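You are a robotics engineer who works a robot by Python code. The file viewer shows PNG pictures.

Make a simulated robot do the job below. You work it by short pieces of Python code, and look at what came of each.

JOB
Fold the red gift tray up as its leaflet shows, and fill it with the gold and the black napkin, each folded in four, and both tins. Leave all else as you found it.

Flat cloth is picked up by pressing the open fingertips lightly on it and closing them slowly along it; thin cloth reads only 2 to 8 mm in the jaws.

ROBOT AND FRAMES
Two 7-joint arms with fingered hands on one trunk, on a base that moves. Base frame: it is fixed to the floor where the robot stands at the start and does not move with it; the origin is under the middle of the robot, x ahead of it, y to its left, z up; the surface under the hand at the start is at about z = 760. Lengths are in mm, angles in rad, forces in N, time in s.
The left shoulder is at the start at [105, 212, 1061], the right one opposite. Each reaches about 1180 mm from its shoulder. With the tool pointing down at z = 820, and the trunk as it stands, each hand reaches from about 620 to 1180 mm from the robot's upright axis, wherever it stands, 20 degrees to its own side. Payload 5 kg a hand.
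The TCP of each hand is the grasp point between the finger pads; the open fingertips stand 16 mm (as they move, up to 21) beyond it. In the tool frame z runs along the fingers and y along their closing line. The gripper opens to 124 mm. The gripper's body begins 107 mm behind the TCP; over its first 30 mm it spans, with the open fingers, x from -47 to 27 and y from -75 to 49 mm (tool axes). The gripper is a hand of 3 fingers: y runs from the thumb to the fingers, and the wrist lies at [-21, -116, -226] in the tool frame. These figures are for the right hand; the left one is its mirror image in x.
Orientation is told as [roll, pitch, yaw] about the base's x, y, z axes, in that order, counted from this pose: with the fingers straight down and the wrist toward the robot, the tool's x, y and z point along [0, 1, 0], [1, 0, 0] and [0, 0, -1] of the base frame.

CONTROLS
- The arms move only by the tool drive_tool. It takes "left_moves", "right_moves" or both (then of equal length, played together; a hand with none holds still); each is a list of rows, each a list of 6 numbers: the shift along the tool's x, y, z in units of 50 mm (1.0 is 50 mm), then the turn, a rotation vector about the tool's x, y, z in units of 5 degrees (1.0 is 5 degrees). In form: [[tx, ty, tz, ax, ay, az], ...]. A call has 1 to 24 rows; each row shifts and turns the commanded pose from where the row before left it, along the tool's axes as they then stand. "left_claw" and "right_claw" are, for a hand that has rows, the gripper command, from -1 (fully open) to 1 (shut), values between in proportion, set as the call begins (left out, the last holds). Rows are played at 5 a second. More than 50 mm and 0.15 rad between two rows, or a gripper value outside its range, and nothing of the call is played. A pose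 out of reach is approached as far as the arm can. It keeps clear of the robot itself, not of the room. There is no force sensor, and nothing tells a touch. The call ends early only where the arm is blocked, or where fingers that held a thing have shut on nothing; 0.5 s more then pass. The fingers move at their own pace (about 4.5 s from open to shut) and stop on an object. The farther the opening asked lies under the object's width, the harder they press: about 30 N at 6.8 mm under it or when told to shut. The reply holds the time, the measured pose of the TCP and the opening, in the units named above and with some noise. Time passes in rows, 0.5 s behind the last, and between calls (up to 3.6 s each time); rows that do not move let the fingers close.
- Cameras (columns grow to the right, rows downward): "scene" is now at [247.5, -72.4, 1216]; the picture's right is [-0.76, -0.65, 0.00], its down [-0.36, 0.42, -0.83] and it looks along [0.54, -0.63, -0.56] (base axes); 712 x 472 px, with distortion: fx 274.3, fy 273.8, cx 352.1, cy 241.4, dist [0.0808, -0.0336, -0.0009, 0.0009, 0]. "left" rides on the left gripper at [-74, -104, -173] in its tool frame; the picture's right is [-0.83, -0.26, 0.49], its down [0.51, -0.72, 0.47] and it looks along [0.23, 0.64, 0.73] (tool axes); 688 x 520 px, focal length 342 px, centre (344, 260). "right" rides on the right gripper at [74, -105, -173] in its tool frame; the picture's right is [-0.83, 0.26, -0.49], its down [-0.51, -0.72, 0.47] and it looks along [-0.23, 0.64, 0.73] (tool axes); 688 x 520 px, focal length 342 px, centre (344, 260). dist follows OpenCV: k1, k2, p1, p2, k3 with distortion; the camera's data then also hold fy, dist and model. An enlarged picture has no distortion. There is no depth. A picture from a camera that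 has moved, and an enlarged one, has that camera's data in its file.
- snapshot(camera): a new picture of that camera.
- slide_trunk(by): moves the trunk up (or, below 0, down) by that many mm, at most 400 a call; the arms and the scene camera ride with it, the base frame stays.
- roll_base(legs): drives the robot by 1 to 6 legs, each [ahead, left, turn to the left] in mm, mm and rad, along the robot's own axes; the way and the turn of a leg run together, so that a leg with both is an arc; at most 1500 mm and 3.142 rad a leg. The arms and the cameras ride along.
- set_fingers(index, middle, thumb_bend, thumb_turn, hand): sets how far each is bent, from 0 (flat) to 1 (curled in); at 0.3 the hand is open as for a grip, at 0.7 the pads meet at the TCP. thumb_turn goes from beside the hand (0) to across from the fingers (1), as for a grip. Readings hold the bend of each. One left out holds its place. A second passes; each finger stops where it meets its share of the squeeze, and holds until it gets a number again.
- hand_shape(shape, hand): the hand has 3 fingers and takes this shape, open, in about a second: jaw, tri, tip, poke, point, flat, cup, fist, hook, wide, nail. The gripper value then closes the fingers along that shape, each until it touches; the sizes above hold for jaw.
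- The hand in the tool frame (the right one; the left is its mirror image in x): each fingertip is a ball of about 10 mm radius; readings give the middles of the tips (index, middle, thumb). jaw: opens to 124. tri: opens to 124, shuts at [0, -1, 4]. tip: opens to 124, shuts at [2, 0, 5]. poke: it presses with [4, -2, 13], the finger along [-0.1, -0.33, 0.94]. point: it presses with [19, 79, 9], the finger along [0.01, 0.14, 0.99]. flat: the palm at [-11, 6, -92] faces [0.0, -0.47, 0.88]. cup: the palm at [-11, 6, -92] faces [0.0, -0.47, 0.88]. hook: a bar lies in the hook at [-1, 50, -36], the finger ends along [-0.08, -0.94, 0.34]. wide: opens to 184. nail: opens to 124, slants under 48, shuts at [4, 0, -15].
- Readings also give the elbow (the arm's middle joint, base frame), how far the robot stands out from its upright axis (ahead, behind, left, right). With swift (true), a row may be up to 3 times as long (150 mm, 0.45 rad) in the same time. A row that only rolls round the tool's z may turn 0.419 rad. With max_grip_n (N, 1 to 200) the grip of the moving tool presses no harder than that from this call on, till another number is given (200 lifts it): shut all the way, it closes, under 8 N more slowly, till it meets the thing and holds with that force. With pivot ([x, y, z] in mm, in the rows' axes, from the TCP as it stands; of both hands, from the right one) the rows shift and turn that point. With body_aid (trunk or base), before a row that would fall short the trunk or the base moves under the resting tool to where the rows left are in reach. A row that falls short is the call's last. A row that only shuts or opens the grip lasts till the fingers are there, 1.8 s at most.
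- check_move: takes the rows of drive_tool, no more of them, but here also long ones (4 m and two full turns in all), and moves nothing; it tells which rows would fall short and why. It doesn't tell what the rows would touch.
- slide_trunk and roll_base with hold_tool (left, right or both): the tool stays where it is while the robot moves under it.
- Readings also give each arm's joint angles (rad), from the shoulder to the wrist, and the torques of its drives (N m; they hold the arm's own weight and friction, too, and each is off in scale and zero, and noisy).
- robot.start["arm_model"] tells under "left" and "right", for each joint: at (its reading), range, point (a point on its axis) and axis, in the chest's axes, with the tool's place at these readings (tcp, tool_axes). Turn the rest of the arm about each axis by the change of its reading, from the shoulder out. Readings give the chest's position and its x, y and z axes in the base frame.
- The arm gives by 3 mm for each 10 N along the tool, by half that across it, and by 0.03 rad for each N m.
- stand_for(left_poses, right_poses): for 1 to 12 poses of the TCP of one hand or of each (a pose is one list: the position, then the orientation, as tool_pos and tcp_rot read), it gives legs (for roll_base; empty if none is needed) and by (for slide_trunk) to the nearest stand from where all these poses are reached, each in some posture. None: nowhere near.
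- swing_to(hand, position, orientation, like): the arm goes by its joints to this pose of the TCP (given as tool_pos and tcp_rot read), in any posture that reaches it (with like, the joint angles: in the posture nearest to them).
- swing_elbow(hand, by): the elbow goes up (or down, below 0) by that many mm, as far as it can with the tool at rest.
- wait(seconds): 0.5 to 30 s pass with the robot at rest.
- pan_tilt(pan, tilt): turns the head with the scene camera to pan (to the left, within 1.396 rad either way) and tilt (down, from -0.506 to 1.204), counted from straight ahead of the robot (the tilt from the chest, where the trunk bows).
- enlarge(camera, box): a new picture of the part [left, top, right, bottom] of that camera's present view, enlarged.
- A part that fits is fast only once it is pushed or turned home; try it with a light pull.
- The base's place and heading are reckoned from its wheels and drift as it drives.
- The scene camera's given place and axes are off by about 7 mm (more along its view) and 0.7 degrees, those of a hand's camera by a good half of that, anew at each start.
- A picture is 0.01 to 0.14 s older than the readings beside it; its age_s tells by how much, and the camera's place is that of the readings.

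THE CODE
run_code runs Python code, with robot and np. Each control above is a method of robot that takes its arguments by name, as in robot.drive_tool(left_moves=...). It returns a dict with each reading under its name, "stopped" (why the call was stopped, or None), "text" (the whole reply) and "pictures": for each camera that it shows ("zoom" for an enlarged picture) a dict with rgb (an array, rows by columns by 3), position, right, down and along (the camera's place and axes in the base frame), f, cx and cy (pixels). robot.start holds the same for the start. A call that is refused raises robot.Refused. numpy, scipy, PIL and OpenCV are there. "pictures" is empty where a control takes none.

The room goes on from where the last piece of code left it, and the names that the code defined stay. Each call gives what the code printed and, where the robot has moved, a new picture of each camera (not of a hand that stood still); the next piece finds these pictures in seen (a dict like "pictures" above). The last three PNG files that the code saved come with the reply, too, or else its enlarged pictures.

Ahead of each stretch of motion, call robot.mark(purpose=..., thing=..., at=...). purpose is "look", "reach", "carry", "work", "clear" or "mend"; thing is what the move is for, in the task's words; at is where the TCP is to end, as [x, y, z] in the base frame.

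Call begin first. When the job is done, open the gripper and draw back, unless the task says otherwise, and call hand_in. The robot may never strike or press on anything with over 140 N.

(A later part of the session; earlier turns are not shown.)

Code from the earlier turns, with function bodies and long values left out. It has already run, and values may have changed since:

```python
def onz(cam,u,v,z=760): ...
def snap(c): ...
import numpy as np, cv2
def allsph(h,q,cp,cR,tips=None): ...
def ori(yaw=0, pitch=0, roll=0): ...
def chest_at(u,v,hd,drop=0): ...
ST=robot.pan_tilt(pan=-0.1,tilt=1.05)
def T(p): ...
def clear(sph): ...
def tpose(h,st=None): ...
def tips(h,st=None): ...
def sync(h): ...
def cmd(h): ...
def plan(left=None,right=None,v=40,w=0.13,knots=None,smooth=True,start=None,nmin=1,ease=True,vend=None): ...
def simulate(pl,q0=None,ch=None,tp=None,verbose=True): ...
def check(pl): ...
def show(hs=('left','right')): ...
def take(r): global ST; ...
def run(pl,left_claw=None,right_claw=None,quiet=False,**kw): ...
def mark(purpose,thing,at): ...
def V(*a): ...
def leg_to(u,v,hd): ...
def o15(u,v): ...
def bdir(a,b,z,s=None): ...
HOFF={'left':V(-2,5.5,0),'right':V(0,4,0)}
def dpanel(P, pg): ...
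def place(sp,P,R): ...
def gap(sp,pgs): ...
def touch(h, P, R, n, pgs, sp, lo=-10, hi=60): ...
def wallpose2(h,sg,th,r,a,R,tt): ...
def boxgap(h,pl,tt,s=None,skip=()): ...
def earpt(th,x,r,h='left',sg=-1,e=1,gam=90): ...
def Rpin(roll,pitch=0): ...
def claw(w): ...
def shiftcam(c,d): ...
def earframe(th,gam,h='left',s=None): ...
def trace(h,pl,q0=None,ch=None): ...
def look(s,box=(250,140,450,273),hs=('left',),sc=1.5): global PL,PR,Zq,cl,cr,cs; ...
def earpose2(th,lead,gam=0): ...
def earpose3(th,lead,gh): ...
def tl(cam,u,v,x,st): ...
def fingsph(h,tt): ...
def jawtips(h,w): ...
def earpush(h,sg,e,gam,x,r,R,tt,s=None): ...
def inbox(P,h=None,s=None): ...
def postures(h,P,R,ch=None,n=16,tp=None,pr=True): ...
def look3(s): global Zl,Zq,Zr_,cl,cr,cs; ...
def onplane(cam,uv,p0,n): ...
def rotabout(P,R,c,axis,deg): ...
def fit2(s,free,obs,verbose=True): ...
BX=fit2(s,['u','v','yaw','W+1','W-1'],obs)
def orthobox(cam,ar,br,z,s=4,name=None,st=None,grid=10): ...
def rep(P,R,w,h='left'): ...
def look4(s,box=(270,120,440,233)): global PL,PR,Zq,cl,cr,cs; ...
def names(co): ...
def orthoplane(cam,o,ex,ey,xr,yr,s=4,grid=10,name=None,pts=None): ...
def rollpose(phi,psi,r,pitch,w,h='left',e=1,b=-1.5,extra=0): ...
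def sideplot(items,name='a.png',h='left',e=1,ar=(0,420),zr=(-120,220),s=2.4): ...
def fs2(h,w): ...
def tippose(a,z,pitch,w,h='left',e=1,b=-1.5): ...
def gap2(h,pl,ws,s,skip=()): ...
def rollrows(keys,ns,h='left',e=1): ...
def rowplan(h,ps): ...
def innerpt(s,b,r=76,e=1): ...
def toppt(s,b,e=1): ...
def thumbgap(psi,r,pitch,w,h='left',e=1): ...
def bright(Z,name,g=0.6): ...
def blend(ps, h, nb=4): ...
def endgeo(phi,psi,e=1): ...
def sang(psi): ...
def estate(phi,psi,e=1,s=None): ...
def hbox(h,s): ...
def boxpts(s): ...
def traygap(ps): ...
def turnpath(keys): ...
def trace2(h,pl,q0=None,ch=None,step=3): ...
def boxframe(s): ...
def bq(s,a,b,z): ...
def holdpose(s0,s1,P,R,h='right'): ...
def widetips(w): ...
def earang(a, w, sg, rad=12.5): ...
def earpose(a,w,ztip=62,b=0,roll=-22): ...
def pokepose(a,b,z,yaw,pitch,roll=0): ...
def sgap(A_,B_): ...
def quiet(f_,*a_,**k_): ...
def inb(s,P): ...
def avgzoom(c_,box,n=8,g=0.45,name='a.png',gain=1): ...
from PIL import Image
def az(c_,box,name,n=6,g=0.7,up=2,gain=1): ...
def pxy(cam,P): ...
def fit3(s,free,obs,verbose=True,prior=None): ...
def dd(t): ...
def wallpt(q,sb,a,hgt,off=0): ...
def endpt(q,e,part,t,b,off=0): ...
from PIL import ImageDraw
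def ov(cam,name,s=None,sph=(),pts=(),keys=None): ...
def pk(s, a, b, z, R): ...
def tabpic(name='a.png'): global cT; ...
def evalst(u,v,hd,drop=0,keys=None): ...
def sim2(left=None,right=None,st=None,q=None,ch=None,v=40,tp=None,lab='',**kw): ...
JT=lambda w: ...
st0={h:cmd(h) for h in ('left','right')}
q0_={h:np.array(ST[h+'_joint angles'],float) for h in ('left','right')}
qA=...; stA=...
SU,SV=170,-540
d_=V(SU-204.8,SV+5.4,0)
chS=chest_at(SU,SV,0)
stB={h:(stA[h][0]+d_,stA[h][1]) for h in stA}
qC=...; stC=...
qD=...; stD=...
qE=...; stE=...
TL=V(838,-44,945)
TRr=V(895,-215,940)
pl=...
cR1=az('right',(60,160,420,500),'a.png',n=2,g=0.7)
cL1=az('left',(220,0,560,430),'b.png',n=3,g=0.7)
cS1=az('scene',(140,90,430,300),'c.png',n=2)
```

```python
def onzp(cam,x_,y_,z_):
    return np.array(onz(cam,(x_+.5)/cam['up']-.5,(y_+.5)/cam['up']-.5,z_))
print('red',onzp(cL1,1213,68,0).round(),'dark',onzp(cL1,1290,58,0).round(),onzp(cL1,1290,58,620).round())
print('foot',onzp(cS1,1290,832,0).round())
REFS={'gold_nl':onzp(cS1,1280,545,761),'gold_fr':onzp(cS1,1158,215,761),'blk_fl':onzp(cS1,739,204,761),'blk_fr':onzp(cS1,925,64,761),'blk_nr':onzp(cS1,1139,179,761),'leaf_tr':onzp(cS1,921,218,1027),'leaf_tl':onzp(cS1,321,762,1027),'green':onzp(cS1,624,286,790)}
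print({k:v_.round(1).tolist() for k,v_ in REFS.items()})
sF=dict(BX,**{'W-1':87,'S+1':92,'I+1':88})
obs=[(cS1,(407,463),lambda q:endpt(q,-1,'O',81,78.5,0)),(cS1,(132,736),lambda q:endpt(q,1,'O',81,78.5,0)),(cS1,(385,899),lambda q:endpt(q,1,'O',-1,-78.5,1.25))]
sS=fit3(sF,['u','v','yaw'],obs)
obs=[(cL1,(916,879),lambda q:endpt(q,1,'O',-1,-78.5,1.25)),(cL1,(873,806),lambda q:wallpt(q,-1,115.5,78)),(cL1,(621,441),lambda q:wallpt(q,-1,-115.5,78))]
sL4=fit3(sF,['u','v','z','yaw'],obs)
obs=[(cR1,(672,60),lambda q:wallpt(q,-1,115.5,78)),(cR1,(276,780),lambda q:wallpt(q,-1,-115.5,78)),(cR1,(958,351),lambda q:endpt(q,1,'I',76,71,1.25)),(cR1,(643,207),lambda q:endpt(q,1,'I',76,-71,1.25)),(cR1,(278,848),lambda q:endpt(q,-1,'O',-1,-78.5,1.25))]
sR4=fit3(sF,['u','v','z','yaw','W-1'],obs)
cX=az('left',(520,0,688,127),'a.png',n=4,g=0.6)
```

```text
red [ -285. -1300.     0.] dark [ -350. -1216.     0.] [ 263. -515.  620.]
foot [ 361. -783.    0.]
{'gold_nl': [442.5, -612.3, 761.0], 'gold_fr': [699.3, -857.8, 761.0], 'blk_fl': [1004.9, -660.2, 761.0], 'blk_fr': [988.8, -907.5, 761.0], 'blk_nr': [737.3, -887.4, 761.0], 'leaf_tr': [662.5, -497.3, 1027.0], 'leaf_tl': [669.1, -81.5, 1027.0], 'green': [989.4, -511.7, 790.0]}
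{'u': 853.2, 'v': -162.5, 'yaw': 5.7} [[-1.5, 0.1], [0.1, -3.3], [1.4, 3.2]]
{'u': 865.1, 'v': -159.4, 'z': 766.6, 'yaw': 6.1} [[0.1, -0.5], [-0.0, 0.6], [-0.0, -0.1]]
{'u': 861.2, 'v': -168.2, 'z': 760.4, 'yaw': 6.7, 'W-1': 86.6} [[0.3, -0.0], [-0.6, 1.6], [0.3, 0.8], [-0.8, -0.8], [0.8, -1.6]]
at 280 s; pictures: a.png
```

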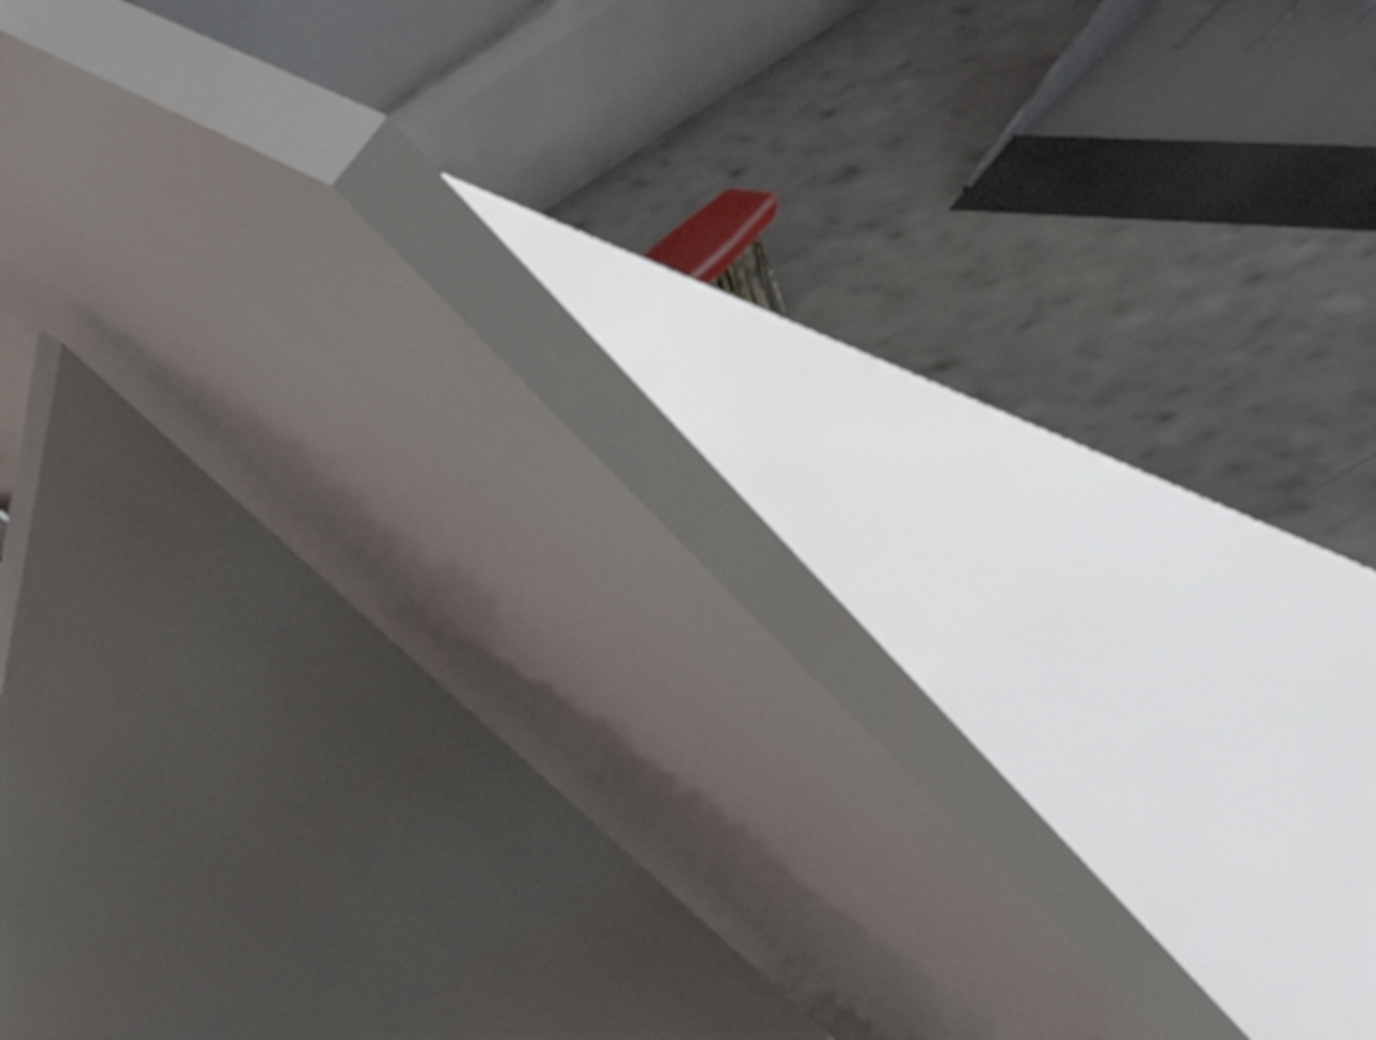

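```python
lg=leg_to(SU,SV,0);print(lg)
mark('reach','gold napkin',cmd('left')[0]+V(SU-204.8,SV+5.4,0))
r=robot.roll_base(legs=[lg] if not isinstance(lg[0],(list,tuple)) else lg);take(r);print(r['stopped'],r['robot x, y, heading'],T(V(*r['robot x, y, heading'][:2],0)))
take(robot.pan_tilt(pan=-0.2,tilt=1.1))
sync('left');sync('right');show()
S0=snap('scene');Image.fromarray(S0['rgb']).resize((1424,944),Image.LANCZOS).save('a.png')
```

```text
[-34.89166554479854, -534.5870801131656, -8.453339088859702e-05]
None [-21.6, -557.0, -0.355] [ 164.19808337 -533.97175511    0.        ]
left tcp [ 797.3 -577.4  944. ] off cmd [0. 0. 0.] [0. 0. 0.] w 64.2 jaw bend [0.49, 0.49, 0.51, 1.0]
   tips [[790.1, -620.6, 939.6], [813.9, -618.7, 939.0], [797.1, -533.4, 940.2]] tool [[-8.1, 43.0, 4.4], [15.8, 41.6, 5.0], [0.8, -44.0, 3.8]]
   q [1.41, 0.59, -1.52, 1.65, 1.63, -0.9, -0.61] tq [43.9, -1.4, 22.1, 7.8, 0.4, 1.0, 0.2] elbow [ 581.  -91. 1229.] {'leaf': 80, 'table': 168, 'wall': 222}
right tcp [ 851.5 -749.2  939. ] off cmd [0. 0. 0.] [0. 0. 0.] w 114.8 jaw bend [0.31, 0.3, 0.34, 0.97]
   tips [[844.3, -677.4, 935.8], [867.7, -678.2, 934.2], [850.5, -821.3, 936.6]] tool [[8.1, 71.7, 3.5], [-15.4, 71.1, 5.1], [0.2, -72.1, 2.1]]
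   q [1.52, 0.85, -1.66, 1.46, 2.08, -0.98, -1.21] tq [38.2, 5.9, 18.1, -2.0, 1.4, 0.0, 0.8] elbow [  506. -1083.  1288.] {'leaf': 224, 'table': 162, 'wall': 167}
t 286.3 between arms 43 stopped None
at 286 s; pictures: scene, right, left, a.png
```

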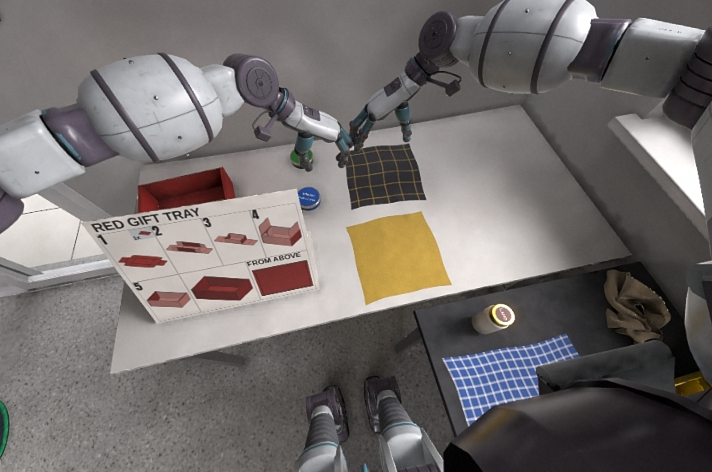

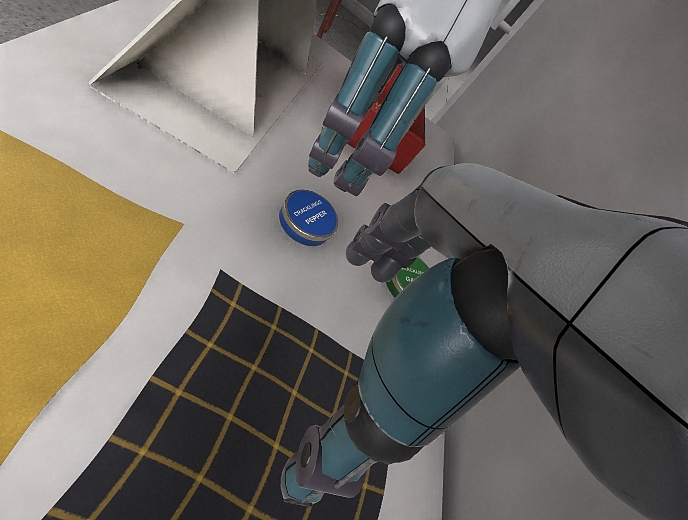

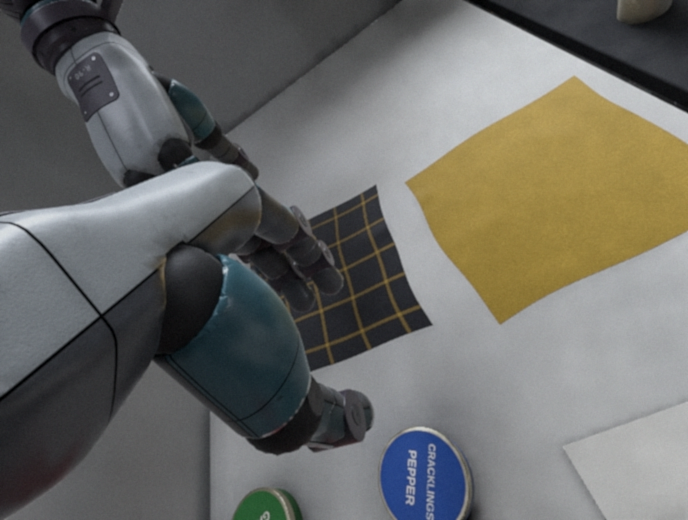

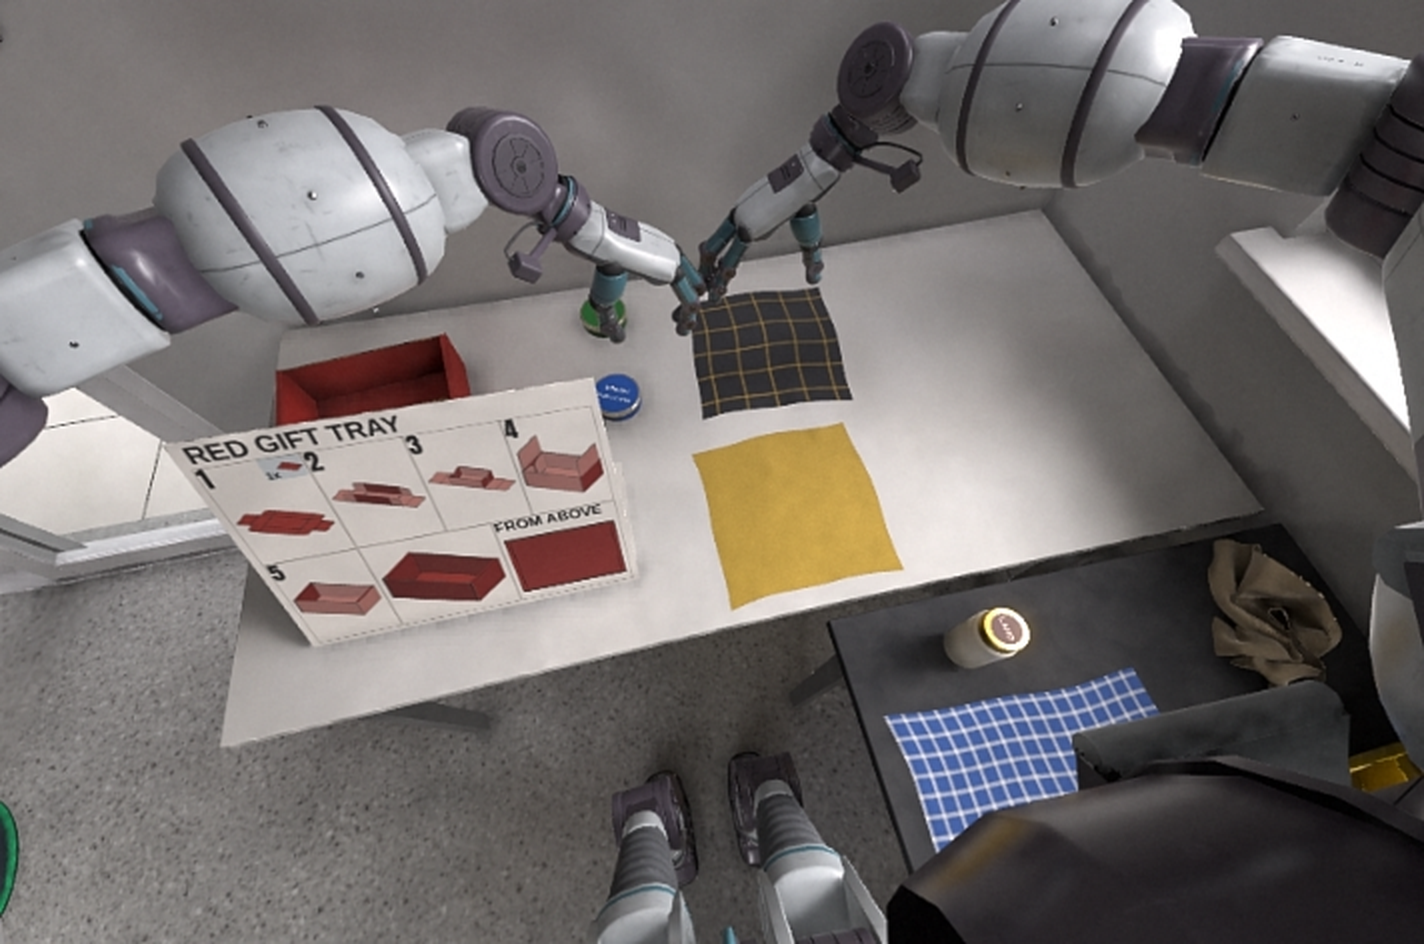

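```python
import cv2
def outline(cam,kind,z=761,ur=(420,1060),vr=(-1100,-560)):
    # rectified top view, 1 px/mm; rows: u from high to low, cols: v from high to low
    U,Vv=np.meshgrid(np.arange(ur[1],ur[0],-1.),np.arange(vr[1],vr[0],-1.),indexing='ij')
    P=np.stack([U.ravel(),Vv.ravel(),np.full(U.size,z)],1)
    pr=pxy(cam,P).astype(np.float32).reshape(*U.shape,2)
    behind=((P-cam['position'])@cam['along']<0).reshape(U.shape);pr[behind]=-1
    return cv2.remap(cam['img'],pr[...,0],pr[...,1],cv2.INTER_LINEAR)
def top(cam,ur,vr,z=761,s=2,name=None,pts=(),grid=50):
    U,Vv=np.meshgrid(np.arange(ur[1],ur[0],-1./s),np.arange(vr[1],vr[0],-1./s),indexing='ij')
    P=np.stack([U.ravel(),Vv.ravel(),np.full(U.size,z)],1)
    pr=pxy(cam,P).astype(np.float32).reshape(*U.shape,2)
    im=cv2.remap(cam['img'],pr[...,0],pr[...,1],cv2.INTER_LINEAR)
    if name:
        I=Image.fromarray(im);D=ImageDraw.Draw(I)
        for u_ in range(int(np.ceil(ur[0]/grid))*grid,int(ur[1]),grid): y_=(ur[1]-u_)*s;D.line([(0,y_),(I.width,y_)],fill=(0,200,255),width=1);D.text((2,y_),str(u_),fill=(0,0,255))
        for v_ in range(int(np.ceil(vr[0]/grid))*grid,int(vr[1]),grid): x_=(vr[1]-v_)*s;D.line([(x_,0),(x_,I.height)],fill=(0,200,255),width=1);D.text((x_+2,2),str(v_),fill=(0,0,255))
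        for p_ in pts: x_,y_=(vr[1]-p_[1])*s,(ur[1]-p_[0])*s;D.ellipse([x_-10*s,y_-10*s,x_+10*s,y_+10*s],outline=(255,0,0))
        I.save(name)
    return im,U,Vv
def goldmask(im):
    h=cv2.cvtColor(im,cv2.COLOR_RGB2HSV);m=((h[...,0]>15)&(h[...,0]<35)&(h[...,1]>70)&(h[...,2]>50)).astype(np.uint8)
    m=cv2.morphologyEx(m,cv2.MORPH_OPEN,np.ones((5,5),np.uint8));n,l,st_,_=cv2.connectedComponentsWithStats(m);return l==1+np.argmax(st_[1:,4])
def corners(m,U,Vv):
    u_,v_=U[m],Vv[m];return {n_:(round(float(u_[i]),1),round(float(v_[i]),1)) for n_,i in (('nl',np.argmax(-u_+v_)),('nr',np.argmax(-u_-v_)),('fr',np.argmax(u_-v_)),('fl',np.argmax(u_+v_)))},(round(float(u_.mean()),1),round(float(v_.mean()),1)),round(float(np.sqrt(m.sum()))/2,1)
cS2=az('scene',(270,130,480,315),'a.png',n=3,g=1)
cL2=az('left',(300,40,688,380),'b.png',n=3,g=1)
cR2=az('right',(0,100,440,520),'c.png',n=2,g=1)
for c_,nm in ((cS2,'a.png'),(cL2,'b.png'),(cR2,'c.png')):
    im,U,Vv=top(c_,(410,1060),(-950,-440),name=nm,s=2)
    print(corners(goldmask(im),U,Vv))
```

```text
({'nl': (444.5, -616.0), 'nr': (449.0, -864.0), 'fr': (700.5, -862.0), 'fl': (696.0, -614.5)}, (576.7, -741.6), 249.6)
({'nl': (522.0, -615.5), 'nr': (454.5, -865.5), 'fr': (707.0, -863.0), 'fl': (702.0, -612.5)}, (586.7, -746.2), 246.3)
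({'nl': (517.5, -629.0), 'nr': (704.5, -860.0), 'fr': (706.5, -860.0), 'fl': (700.0, -622.0)}, (643.0, -706.7), 150.8)
at 289 s; pictures: a.png, b.png, c.png
```

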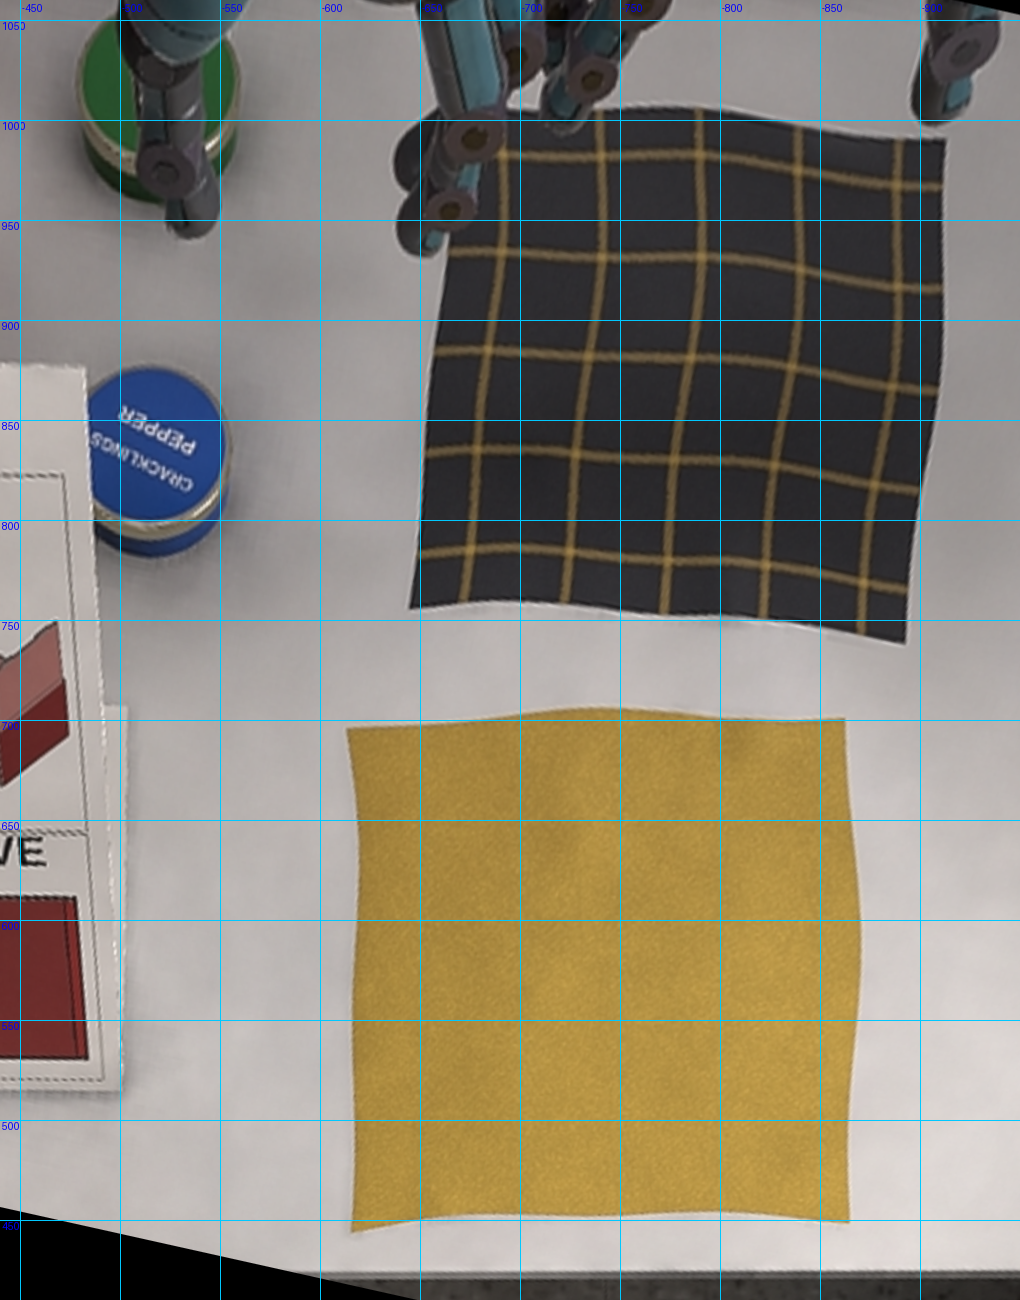

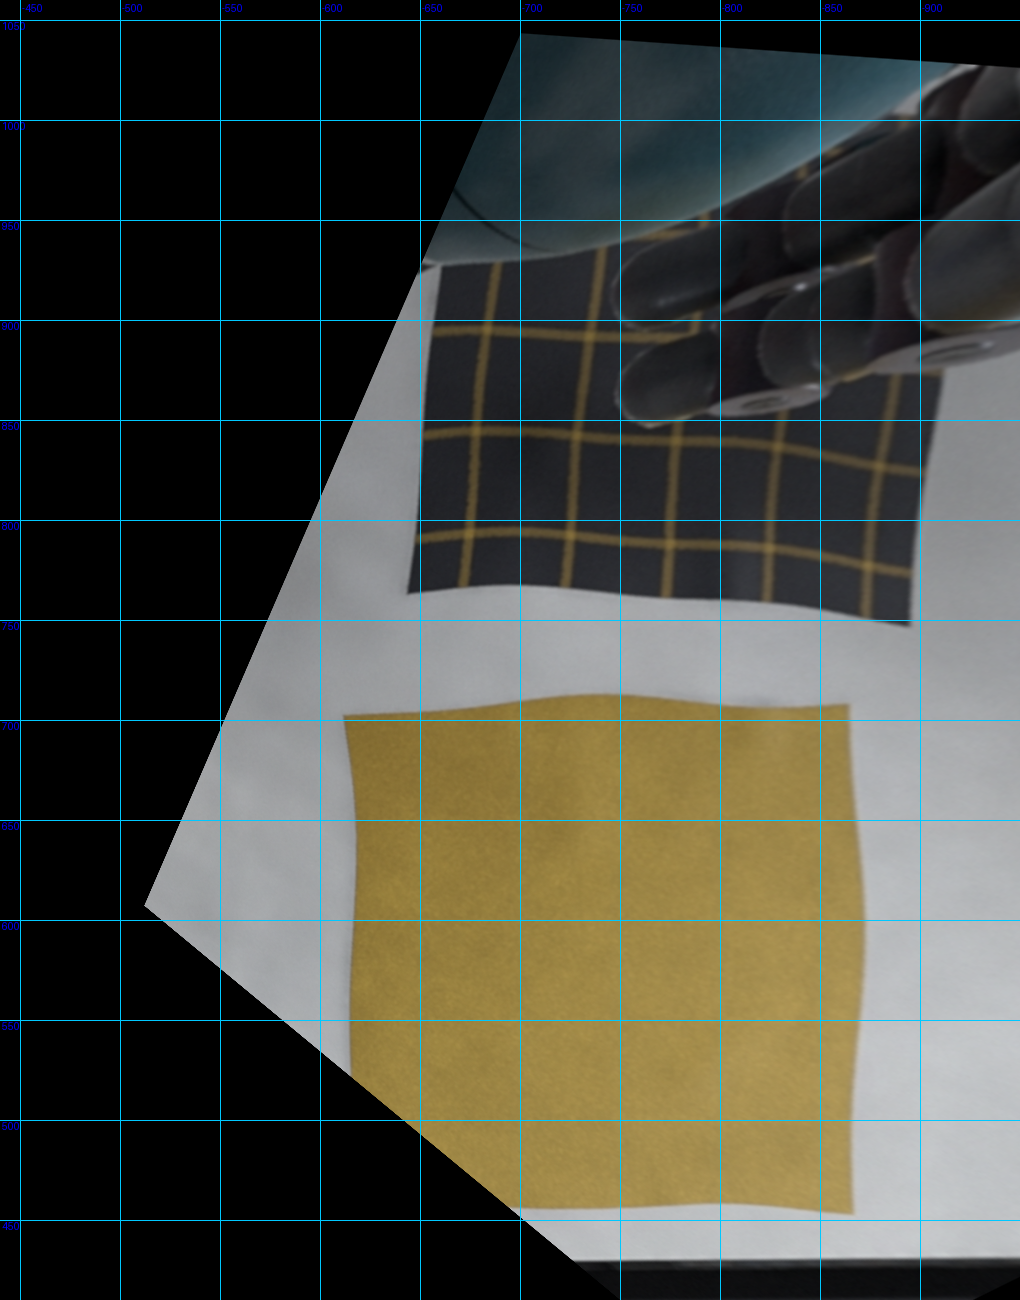

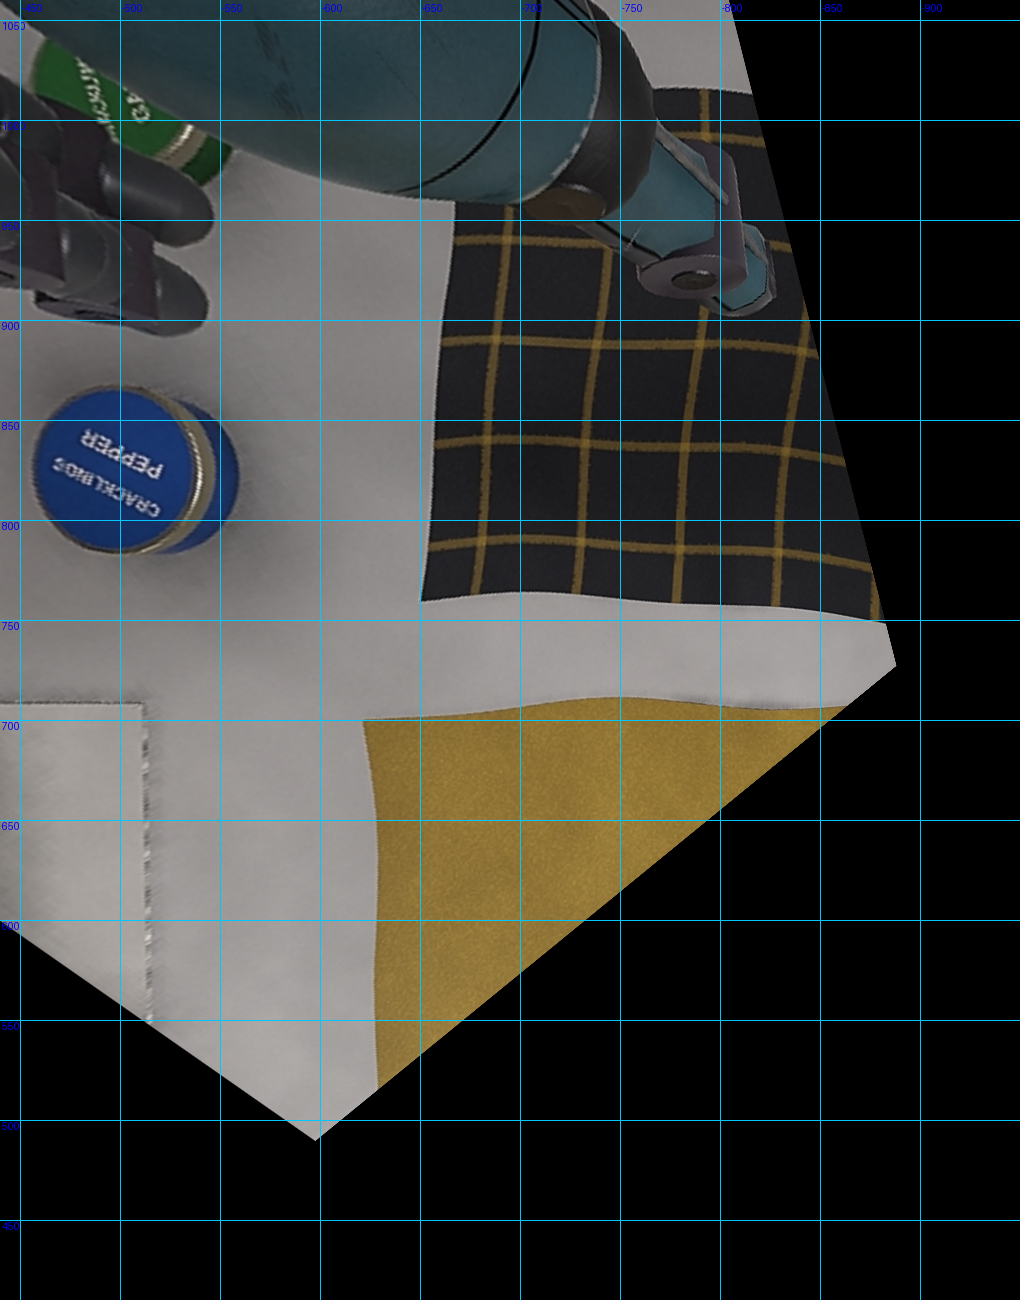

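```python
GL=V(476,-736,805);GR=V(685,-742,810)
RLg=ori(-90,1.2);RRg=ori(90,1.2)
pl=plan(left=[(V(660,-665,950),ori(-90,0)),(V(490,-730,865),RLg),(GL,RLg)],right=[(V(800,-760,935),ori(90,0)),(V(695,-745,865),RRg),(GR,RRg)],v=35)
simulate(pl,tp=JT(66));check(pl)
mark('reach','gold napkin',GL)
run(pl,left_claw=claw(56),right_claw=claw(56),max_grip_n=20)
cS2=az('scene',(300,170,490,325),'a.png',n=1,g=1)
cL2=az('left',(100,0,688,445),'b.png',n=2,g=1)
cR2=az('right',(0,60,600,513),'c.png',n=1,g=1)
for c_,nm,h in ((cL2,'b.png','left'),(cR2,'c.png','right')):
    im,U,Vv=top(c_,(410,760),(-920,-560),name=nm,s=2,pts=list(tips(h)-HOFF[h]))
    print(h,corners(goldmask(im),U,Vv),(tips(h)-HOFF[h]).round(1).tolist())
```

```text
sim left 14 rows {'leaf': 61, 'table': 30, 'wall': 222, 'err': 0, 'dq': 1} q [ 1.1   0.38 -1.74  2.03  0.7  -0.84  0.23] elbow [ 545. -179. 1085.]
sim right 14 rows {'leaf': 188, 'table': 35, 'wall': 167, 'err': 0, 'dq': 1} q [ 1.35  1.01 -1.78  1.77  1.91 -0.68 -1.17] elbow [  430. -1133.  1249.]
between arms 46
check: every row is in reach
left fingertips at the last pose, as now bent (base frame): [[182.0, -890.0, 802.0], [205.0, -897.0, 801.0], [220.0, -811.0, 801.0]]
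right fingertips at the last pose, as now bent (base frame): [[416.0, -858.0, 808.0], [438.0, -866.0, 807.0], [375.0, -995.0, 807.0]]
left tcp [ 476.5 -736.   804.7] off cmd [ 0.5 -0.  -0.3] [ 0.2  0.1 -0.2] w 56.6 jaw bend [0.52, 0.52, 0.52, 1.0]
   tips [[468.9, -772.8, 800.7], [491.7, -774.7, 801.0], [476.3, -697.1, 801.2]] tool [[-7.5, 36.7, 4.6], [15.4, 38.6, 4.3], [-0.3, -39.0, 2.8]]
   q [1.1, 0.38, -1.74, 2.02, 0.71, -0.84, 0.22] tq [29.9, -5.6, 16.9, 14.8, -0.3, 1.4, 0.1] elbow [ 545. -180. 1086.] {'leaf': 62, 'table': 30, 'wall': 485}
right tcp [ 685.8 -742.2  809.6] off cmd [ 0.8 -0.2 -0.4] [-0.1 -0.   0.2] w 54.8 jaw bend [0.52, 0.52, 0.53, 1.0]
   tips [[677.7, -705.6, 805.0], [701.7, -705.2, 805.1], [686.3, -780.7, 805.3]] tool [[7.9, 36.5, 5.3], [-16.1, 36.8, 5.2], [-0.4, -38.6, 3.6]]
   q [1.35, 1.01, -1.78, 1.77, 1.92, -0.68, -1.18] tq [27.3, 10.1, 15.6, 0.0, 1.2, 0.0, 0.8] elbow [  431. -1133.  1249.] {'leaf': 191, 'table': 34, 'wall': 332}
t 294.9 between arms 122 stopped None
left ({'nl': (460.5, -674.0), 'nr': (457.0, -866.5), 'fr': (484.5, -865.0), 'fl': (546.0, -705.0)}, (487.1, -766.1), 90.5) [[471.4, -777.3, 806.7], [494.2, -779.2, 807.0], [478.8, -701.6, 807.2]]
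right ({'nl': (449.0, -626.0), 'nr': (578.0, -866.5), 'fr': (706.0, -832.0), 'fl': (694.5, -618.0)}, (590.0, -729.4), 219.3) [[677.7, -709.6, 802.0], [701.7, -709.2, 802.1], [686.3, -784.7, 802.3]]
at 295 s; pictures: scene, right, left, a.png, b.png, c.png
```

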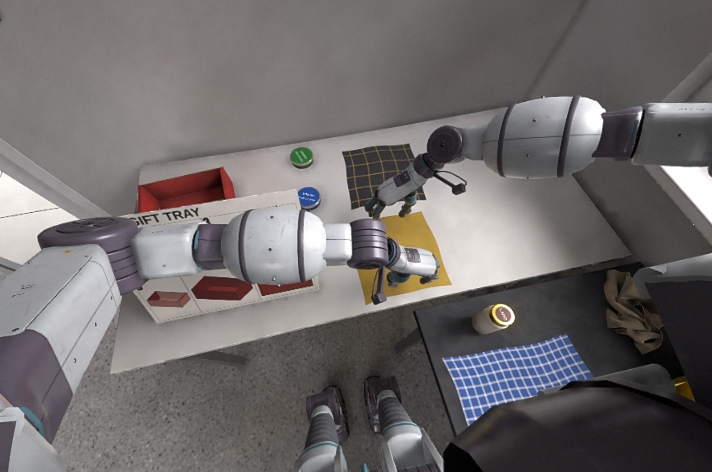

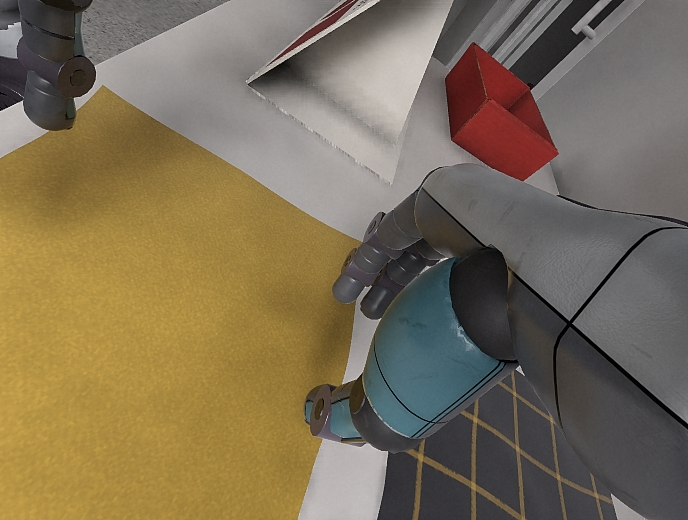

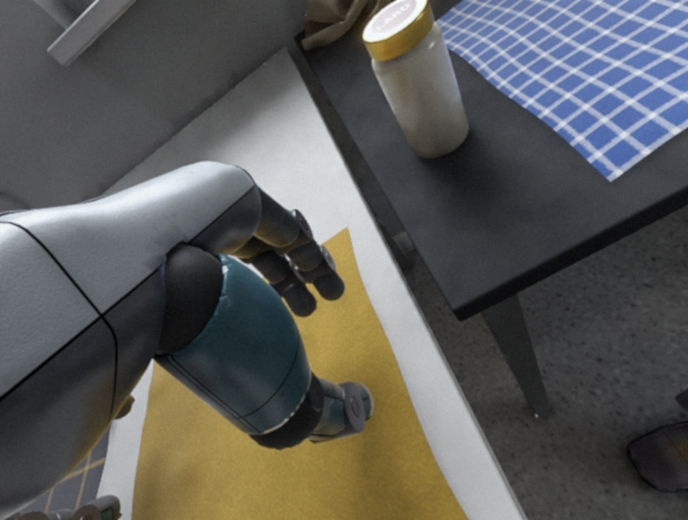

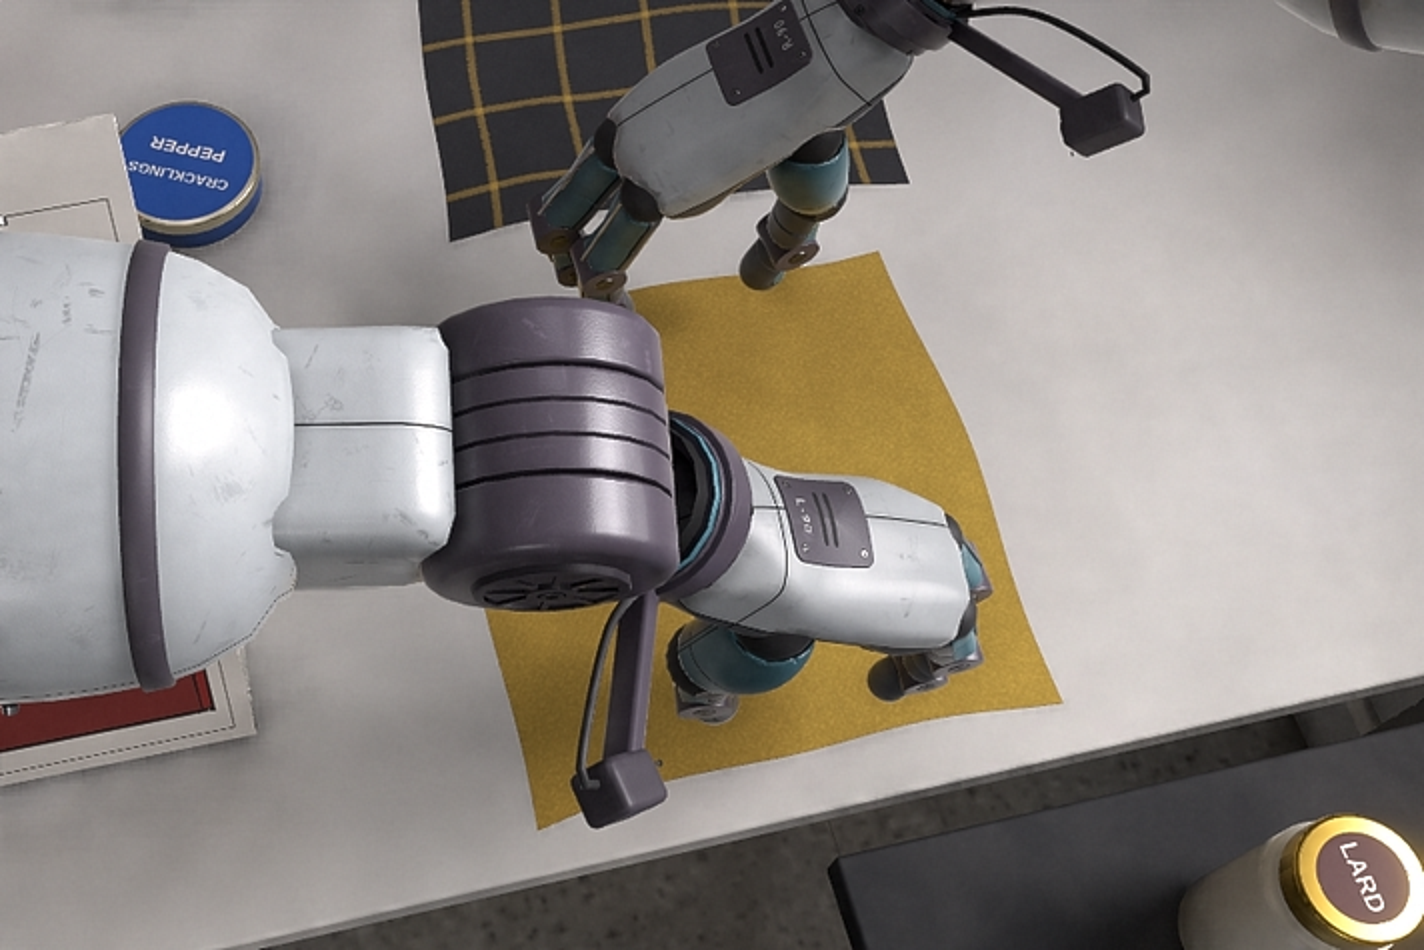

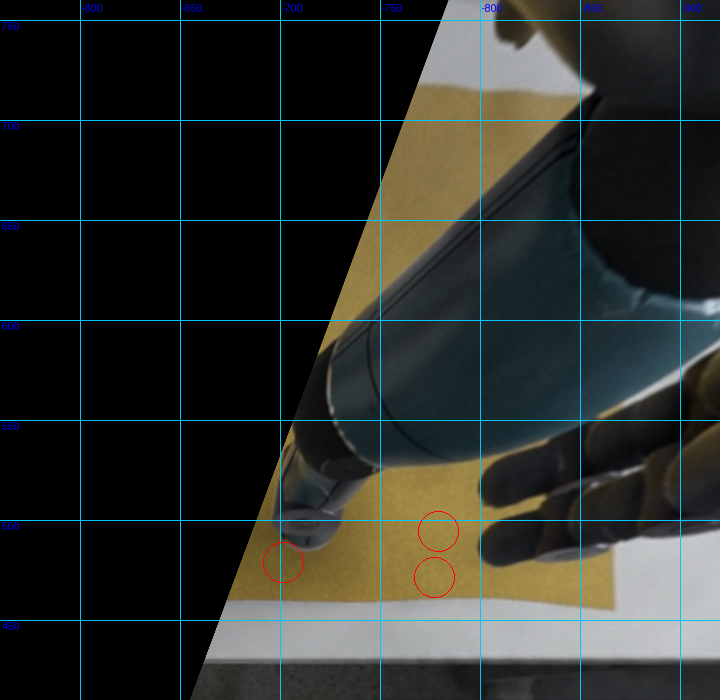

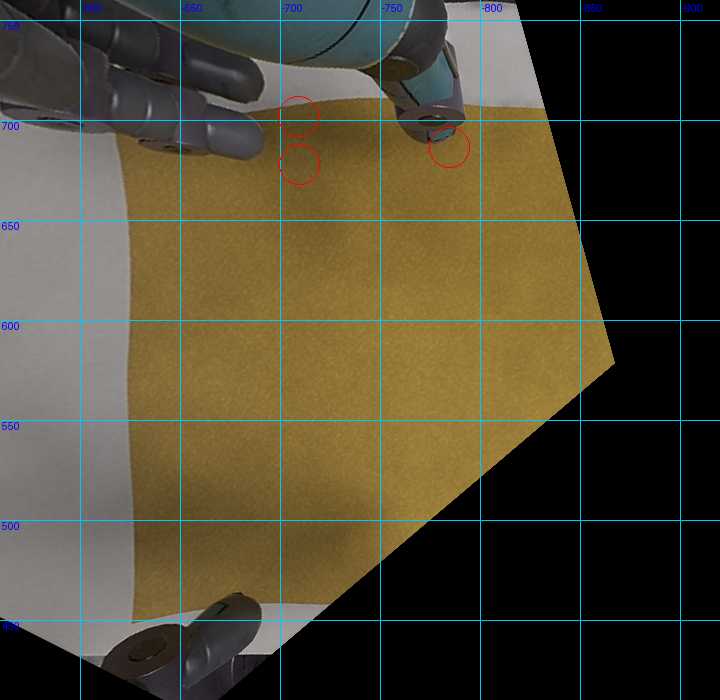

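```python
print('L index',onzp(cS2,886,681,803).round(1),tips('left')[0].round(1))
print('L thumb',onzp(cS2,716,704,803).round(1),tips('left')[2].round(1))
print('R thumb',onzp(cS2,758,271,803).round(1),tips('right')[2].round(1))
for p_ in ((538,829),(1063,703),(879,252)): print(onzp(cS2,*p_,761).round(1))
cZ=az('scene',(375,255,455,308),'a.png',n=2,g=0.8)
ov(cZ,'a.png',None,[(t,10) for t in tips('left')])
cZ2=az('scene',(360,180,440,233),'b.png',n=2,g=0.8)
ov(cZ2,'b.png',None,[(t,10) for t in tips('right')])
```

```text
L index [ 464.5 -775.2  803. ] [ 468.9 -772.8  800.7]
L thumb [ 470.6 -699.9  803. ] [ 476.3 -697.1  801.2]
R thumb [ 678.6 -782.9  803. ] [ 686.3 -780.7  805.3]
[ 444.2 -615.7  761. ]
[ 448.1 -864.9  761. ]
[ 700.  -862.6  761. ]
at 295 s; pictures: a.png, b.png
```

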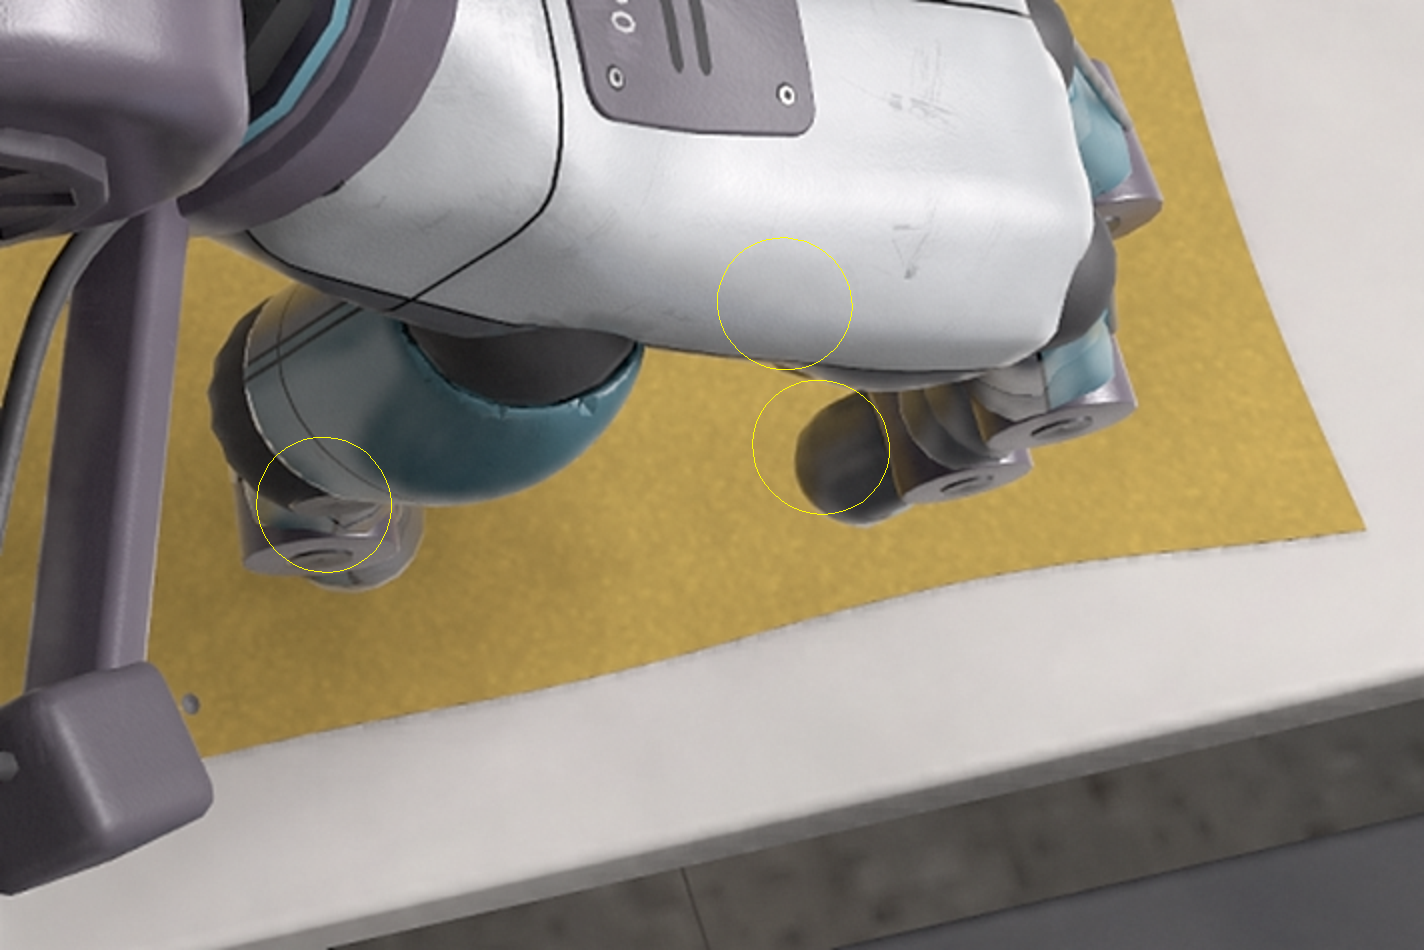

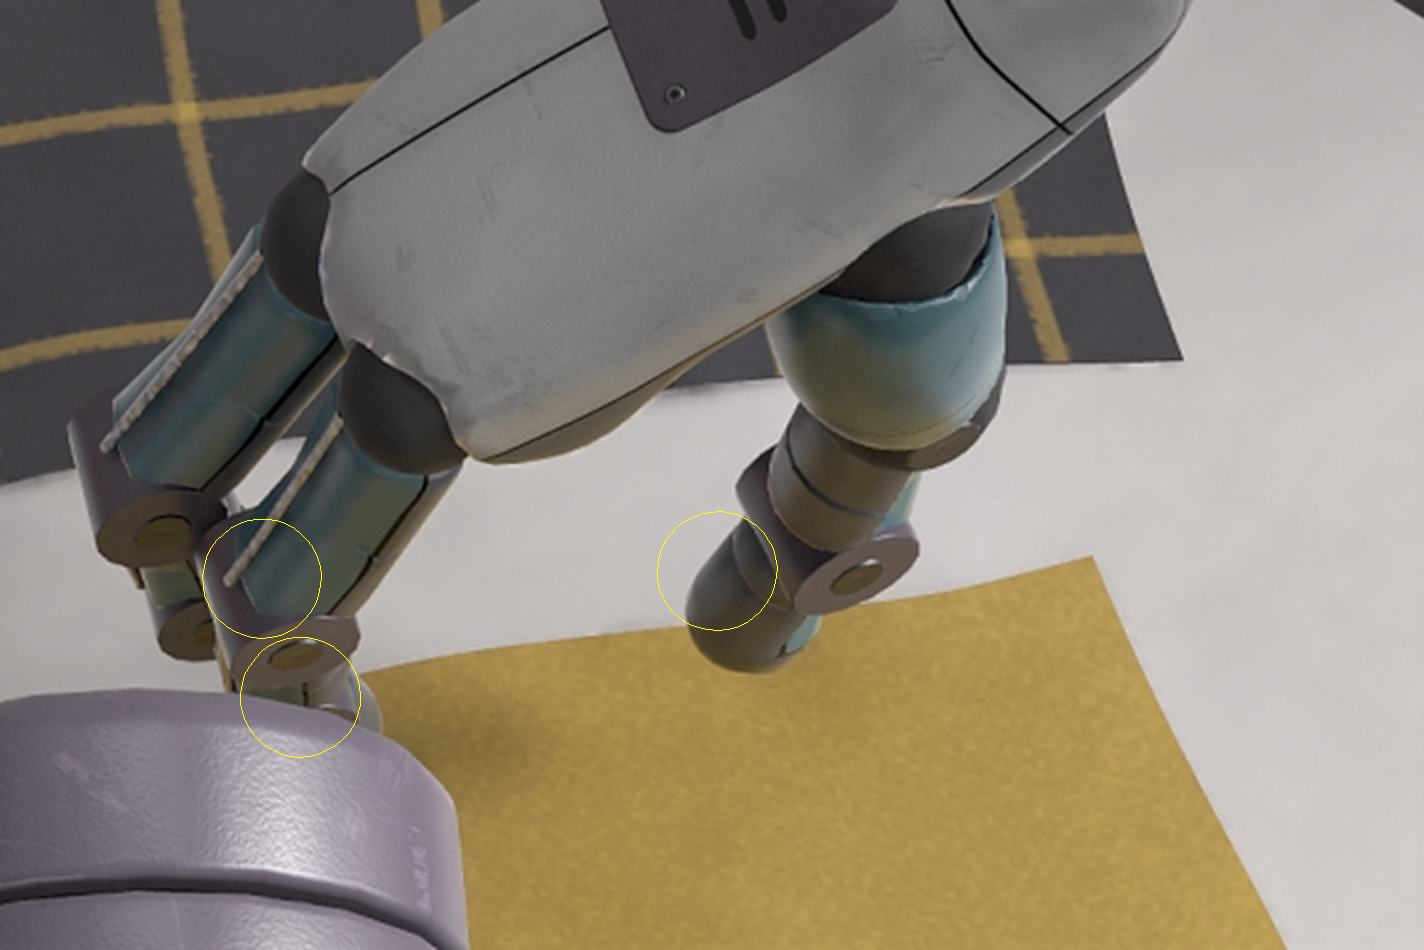

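```python
def offz(): 
    print({h:(round(float(tpose(h)[0][2]-cmd(h)[0][2]),1),round(float(tpose(h)[0][2]),1),ST[h+'_width'],[round(float(t[2]),1) for t in tips(h)]) for h in ('left','right')})
GL=V(476,-736.5,774.5);GR=V(682,-739.5,776.5)
mark('reach','gold napkin',GL)
pl=plan(left=[(GL,RLg)],right=[(GR,RRg)],v=9)
run(pl,quiet=True);offz()
for h in ('left','right'): print(ST[h+'_joint torques'])
```

```text
{'left': (-0.1, 774.4, 56.4, [770.4, 770.7, 770.9]), 'right': (1.5, 778.0, 55.6, [773.2, 773.3, 774.2])}
[31.0, -5.94, 17.43, 14.83, -0.33, 1.38, 0.09]
[27.41, 11.84, 14.5, -0.09, 0.95, 0.08, 0.79]
at 297 s; pictures: scene, right, left
```

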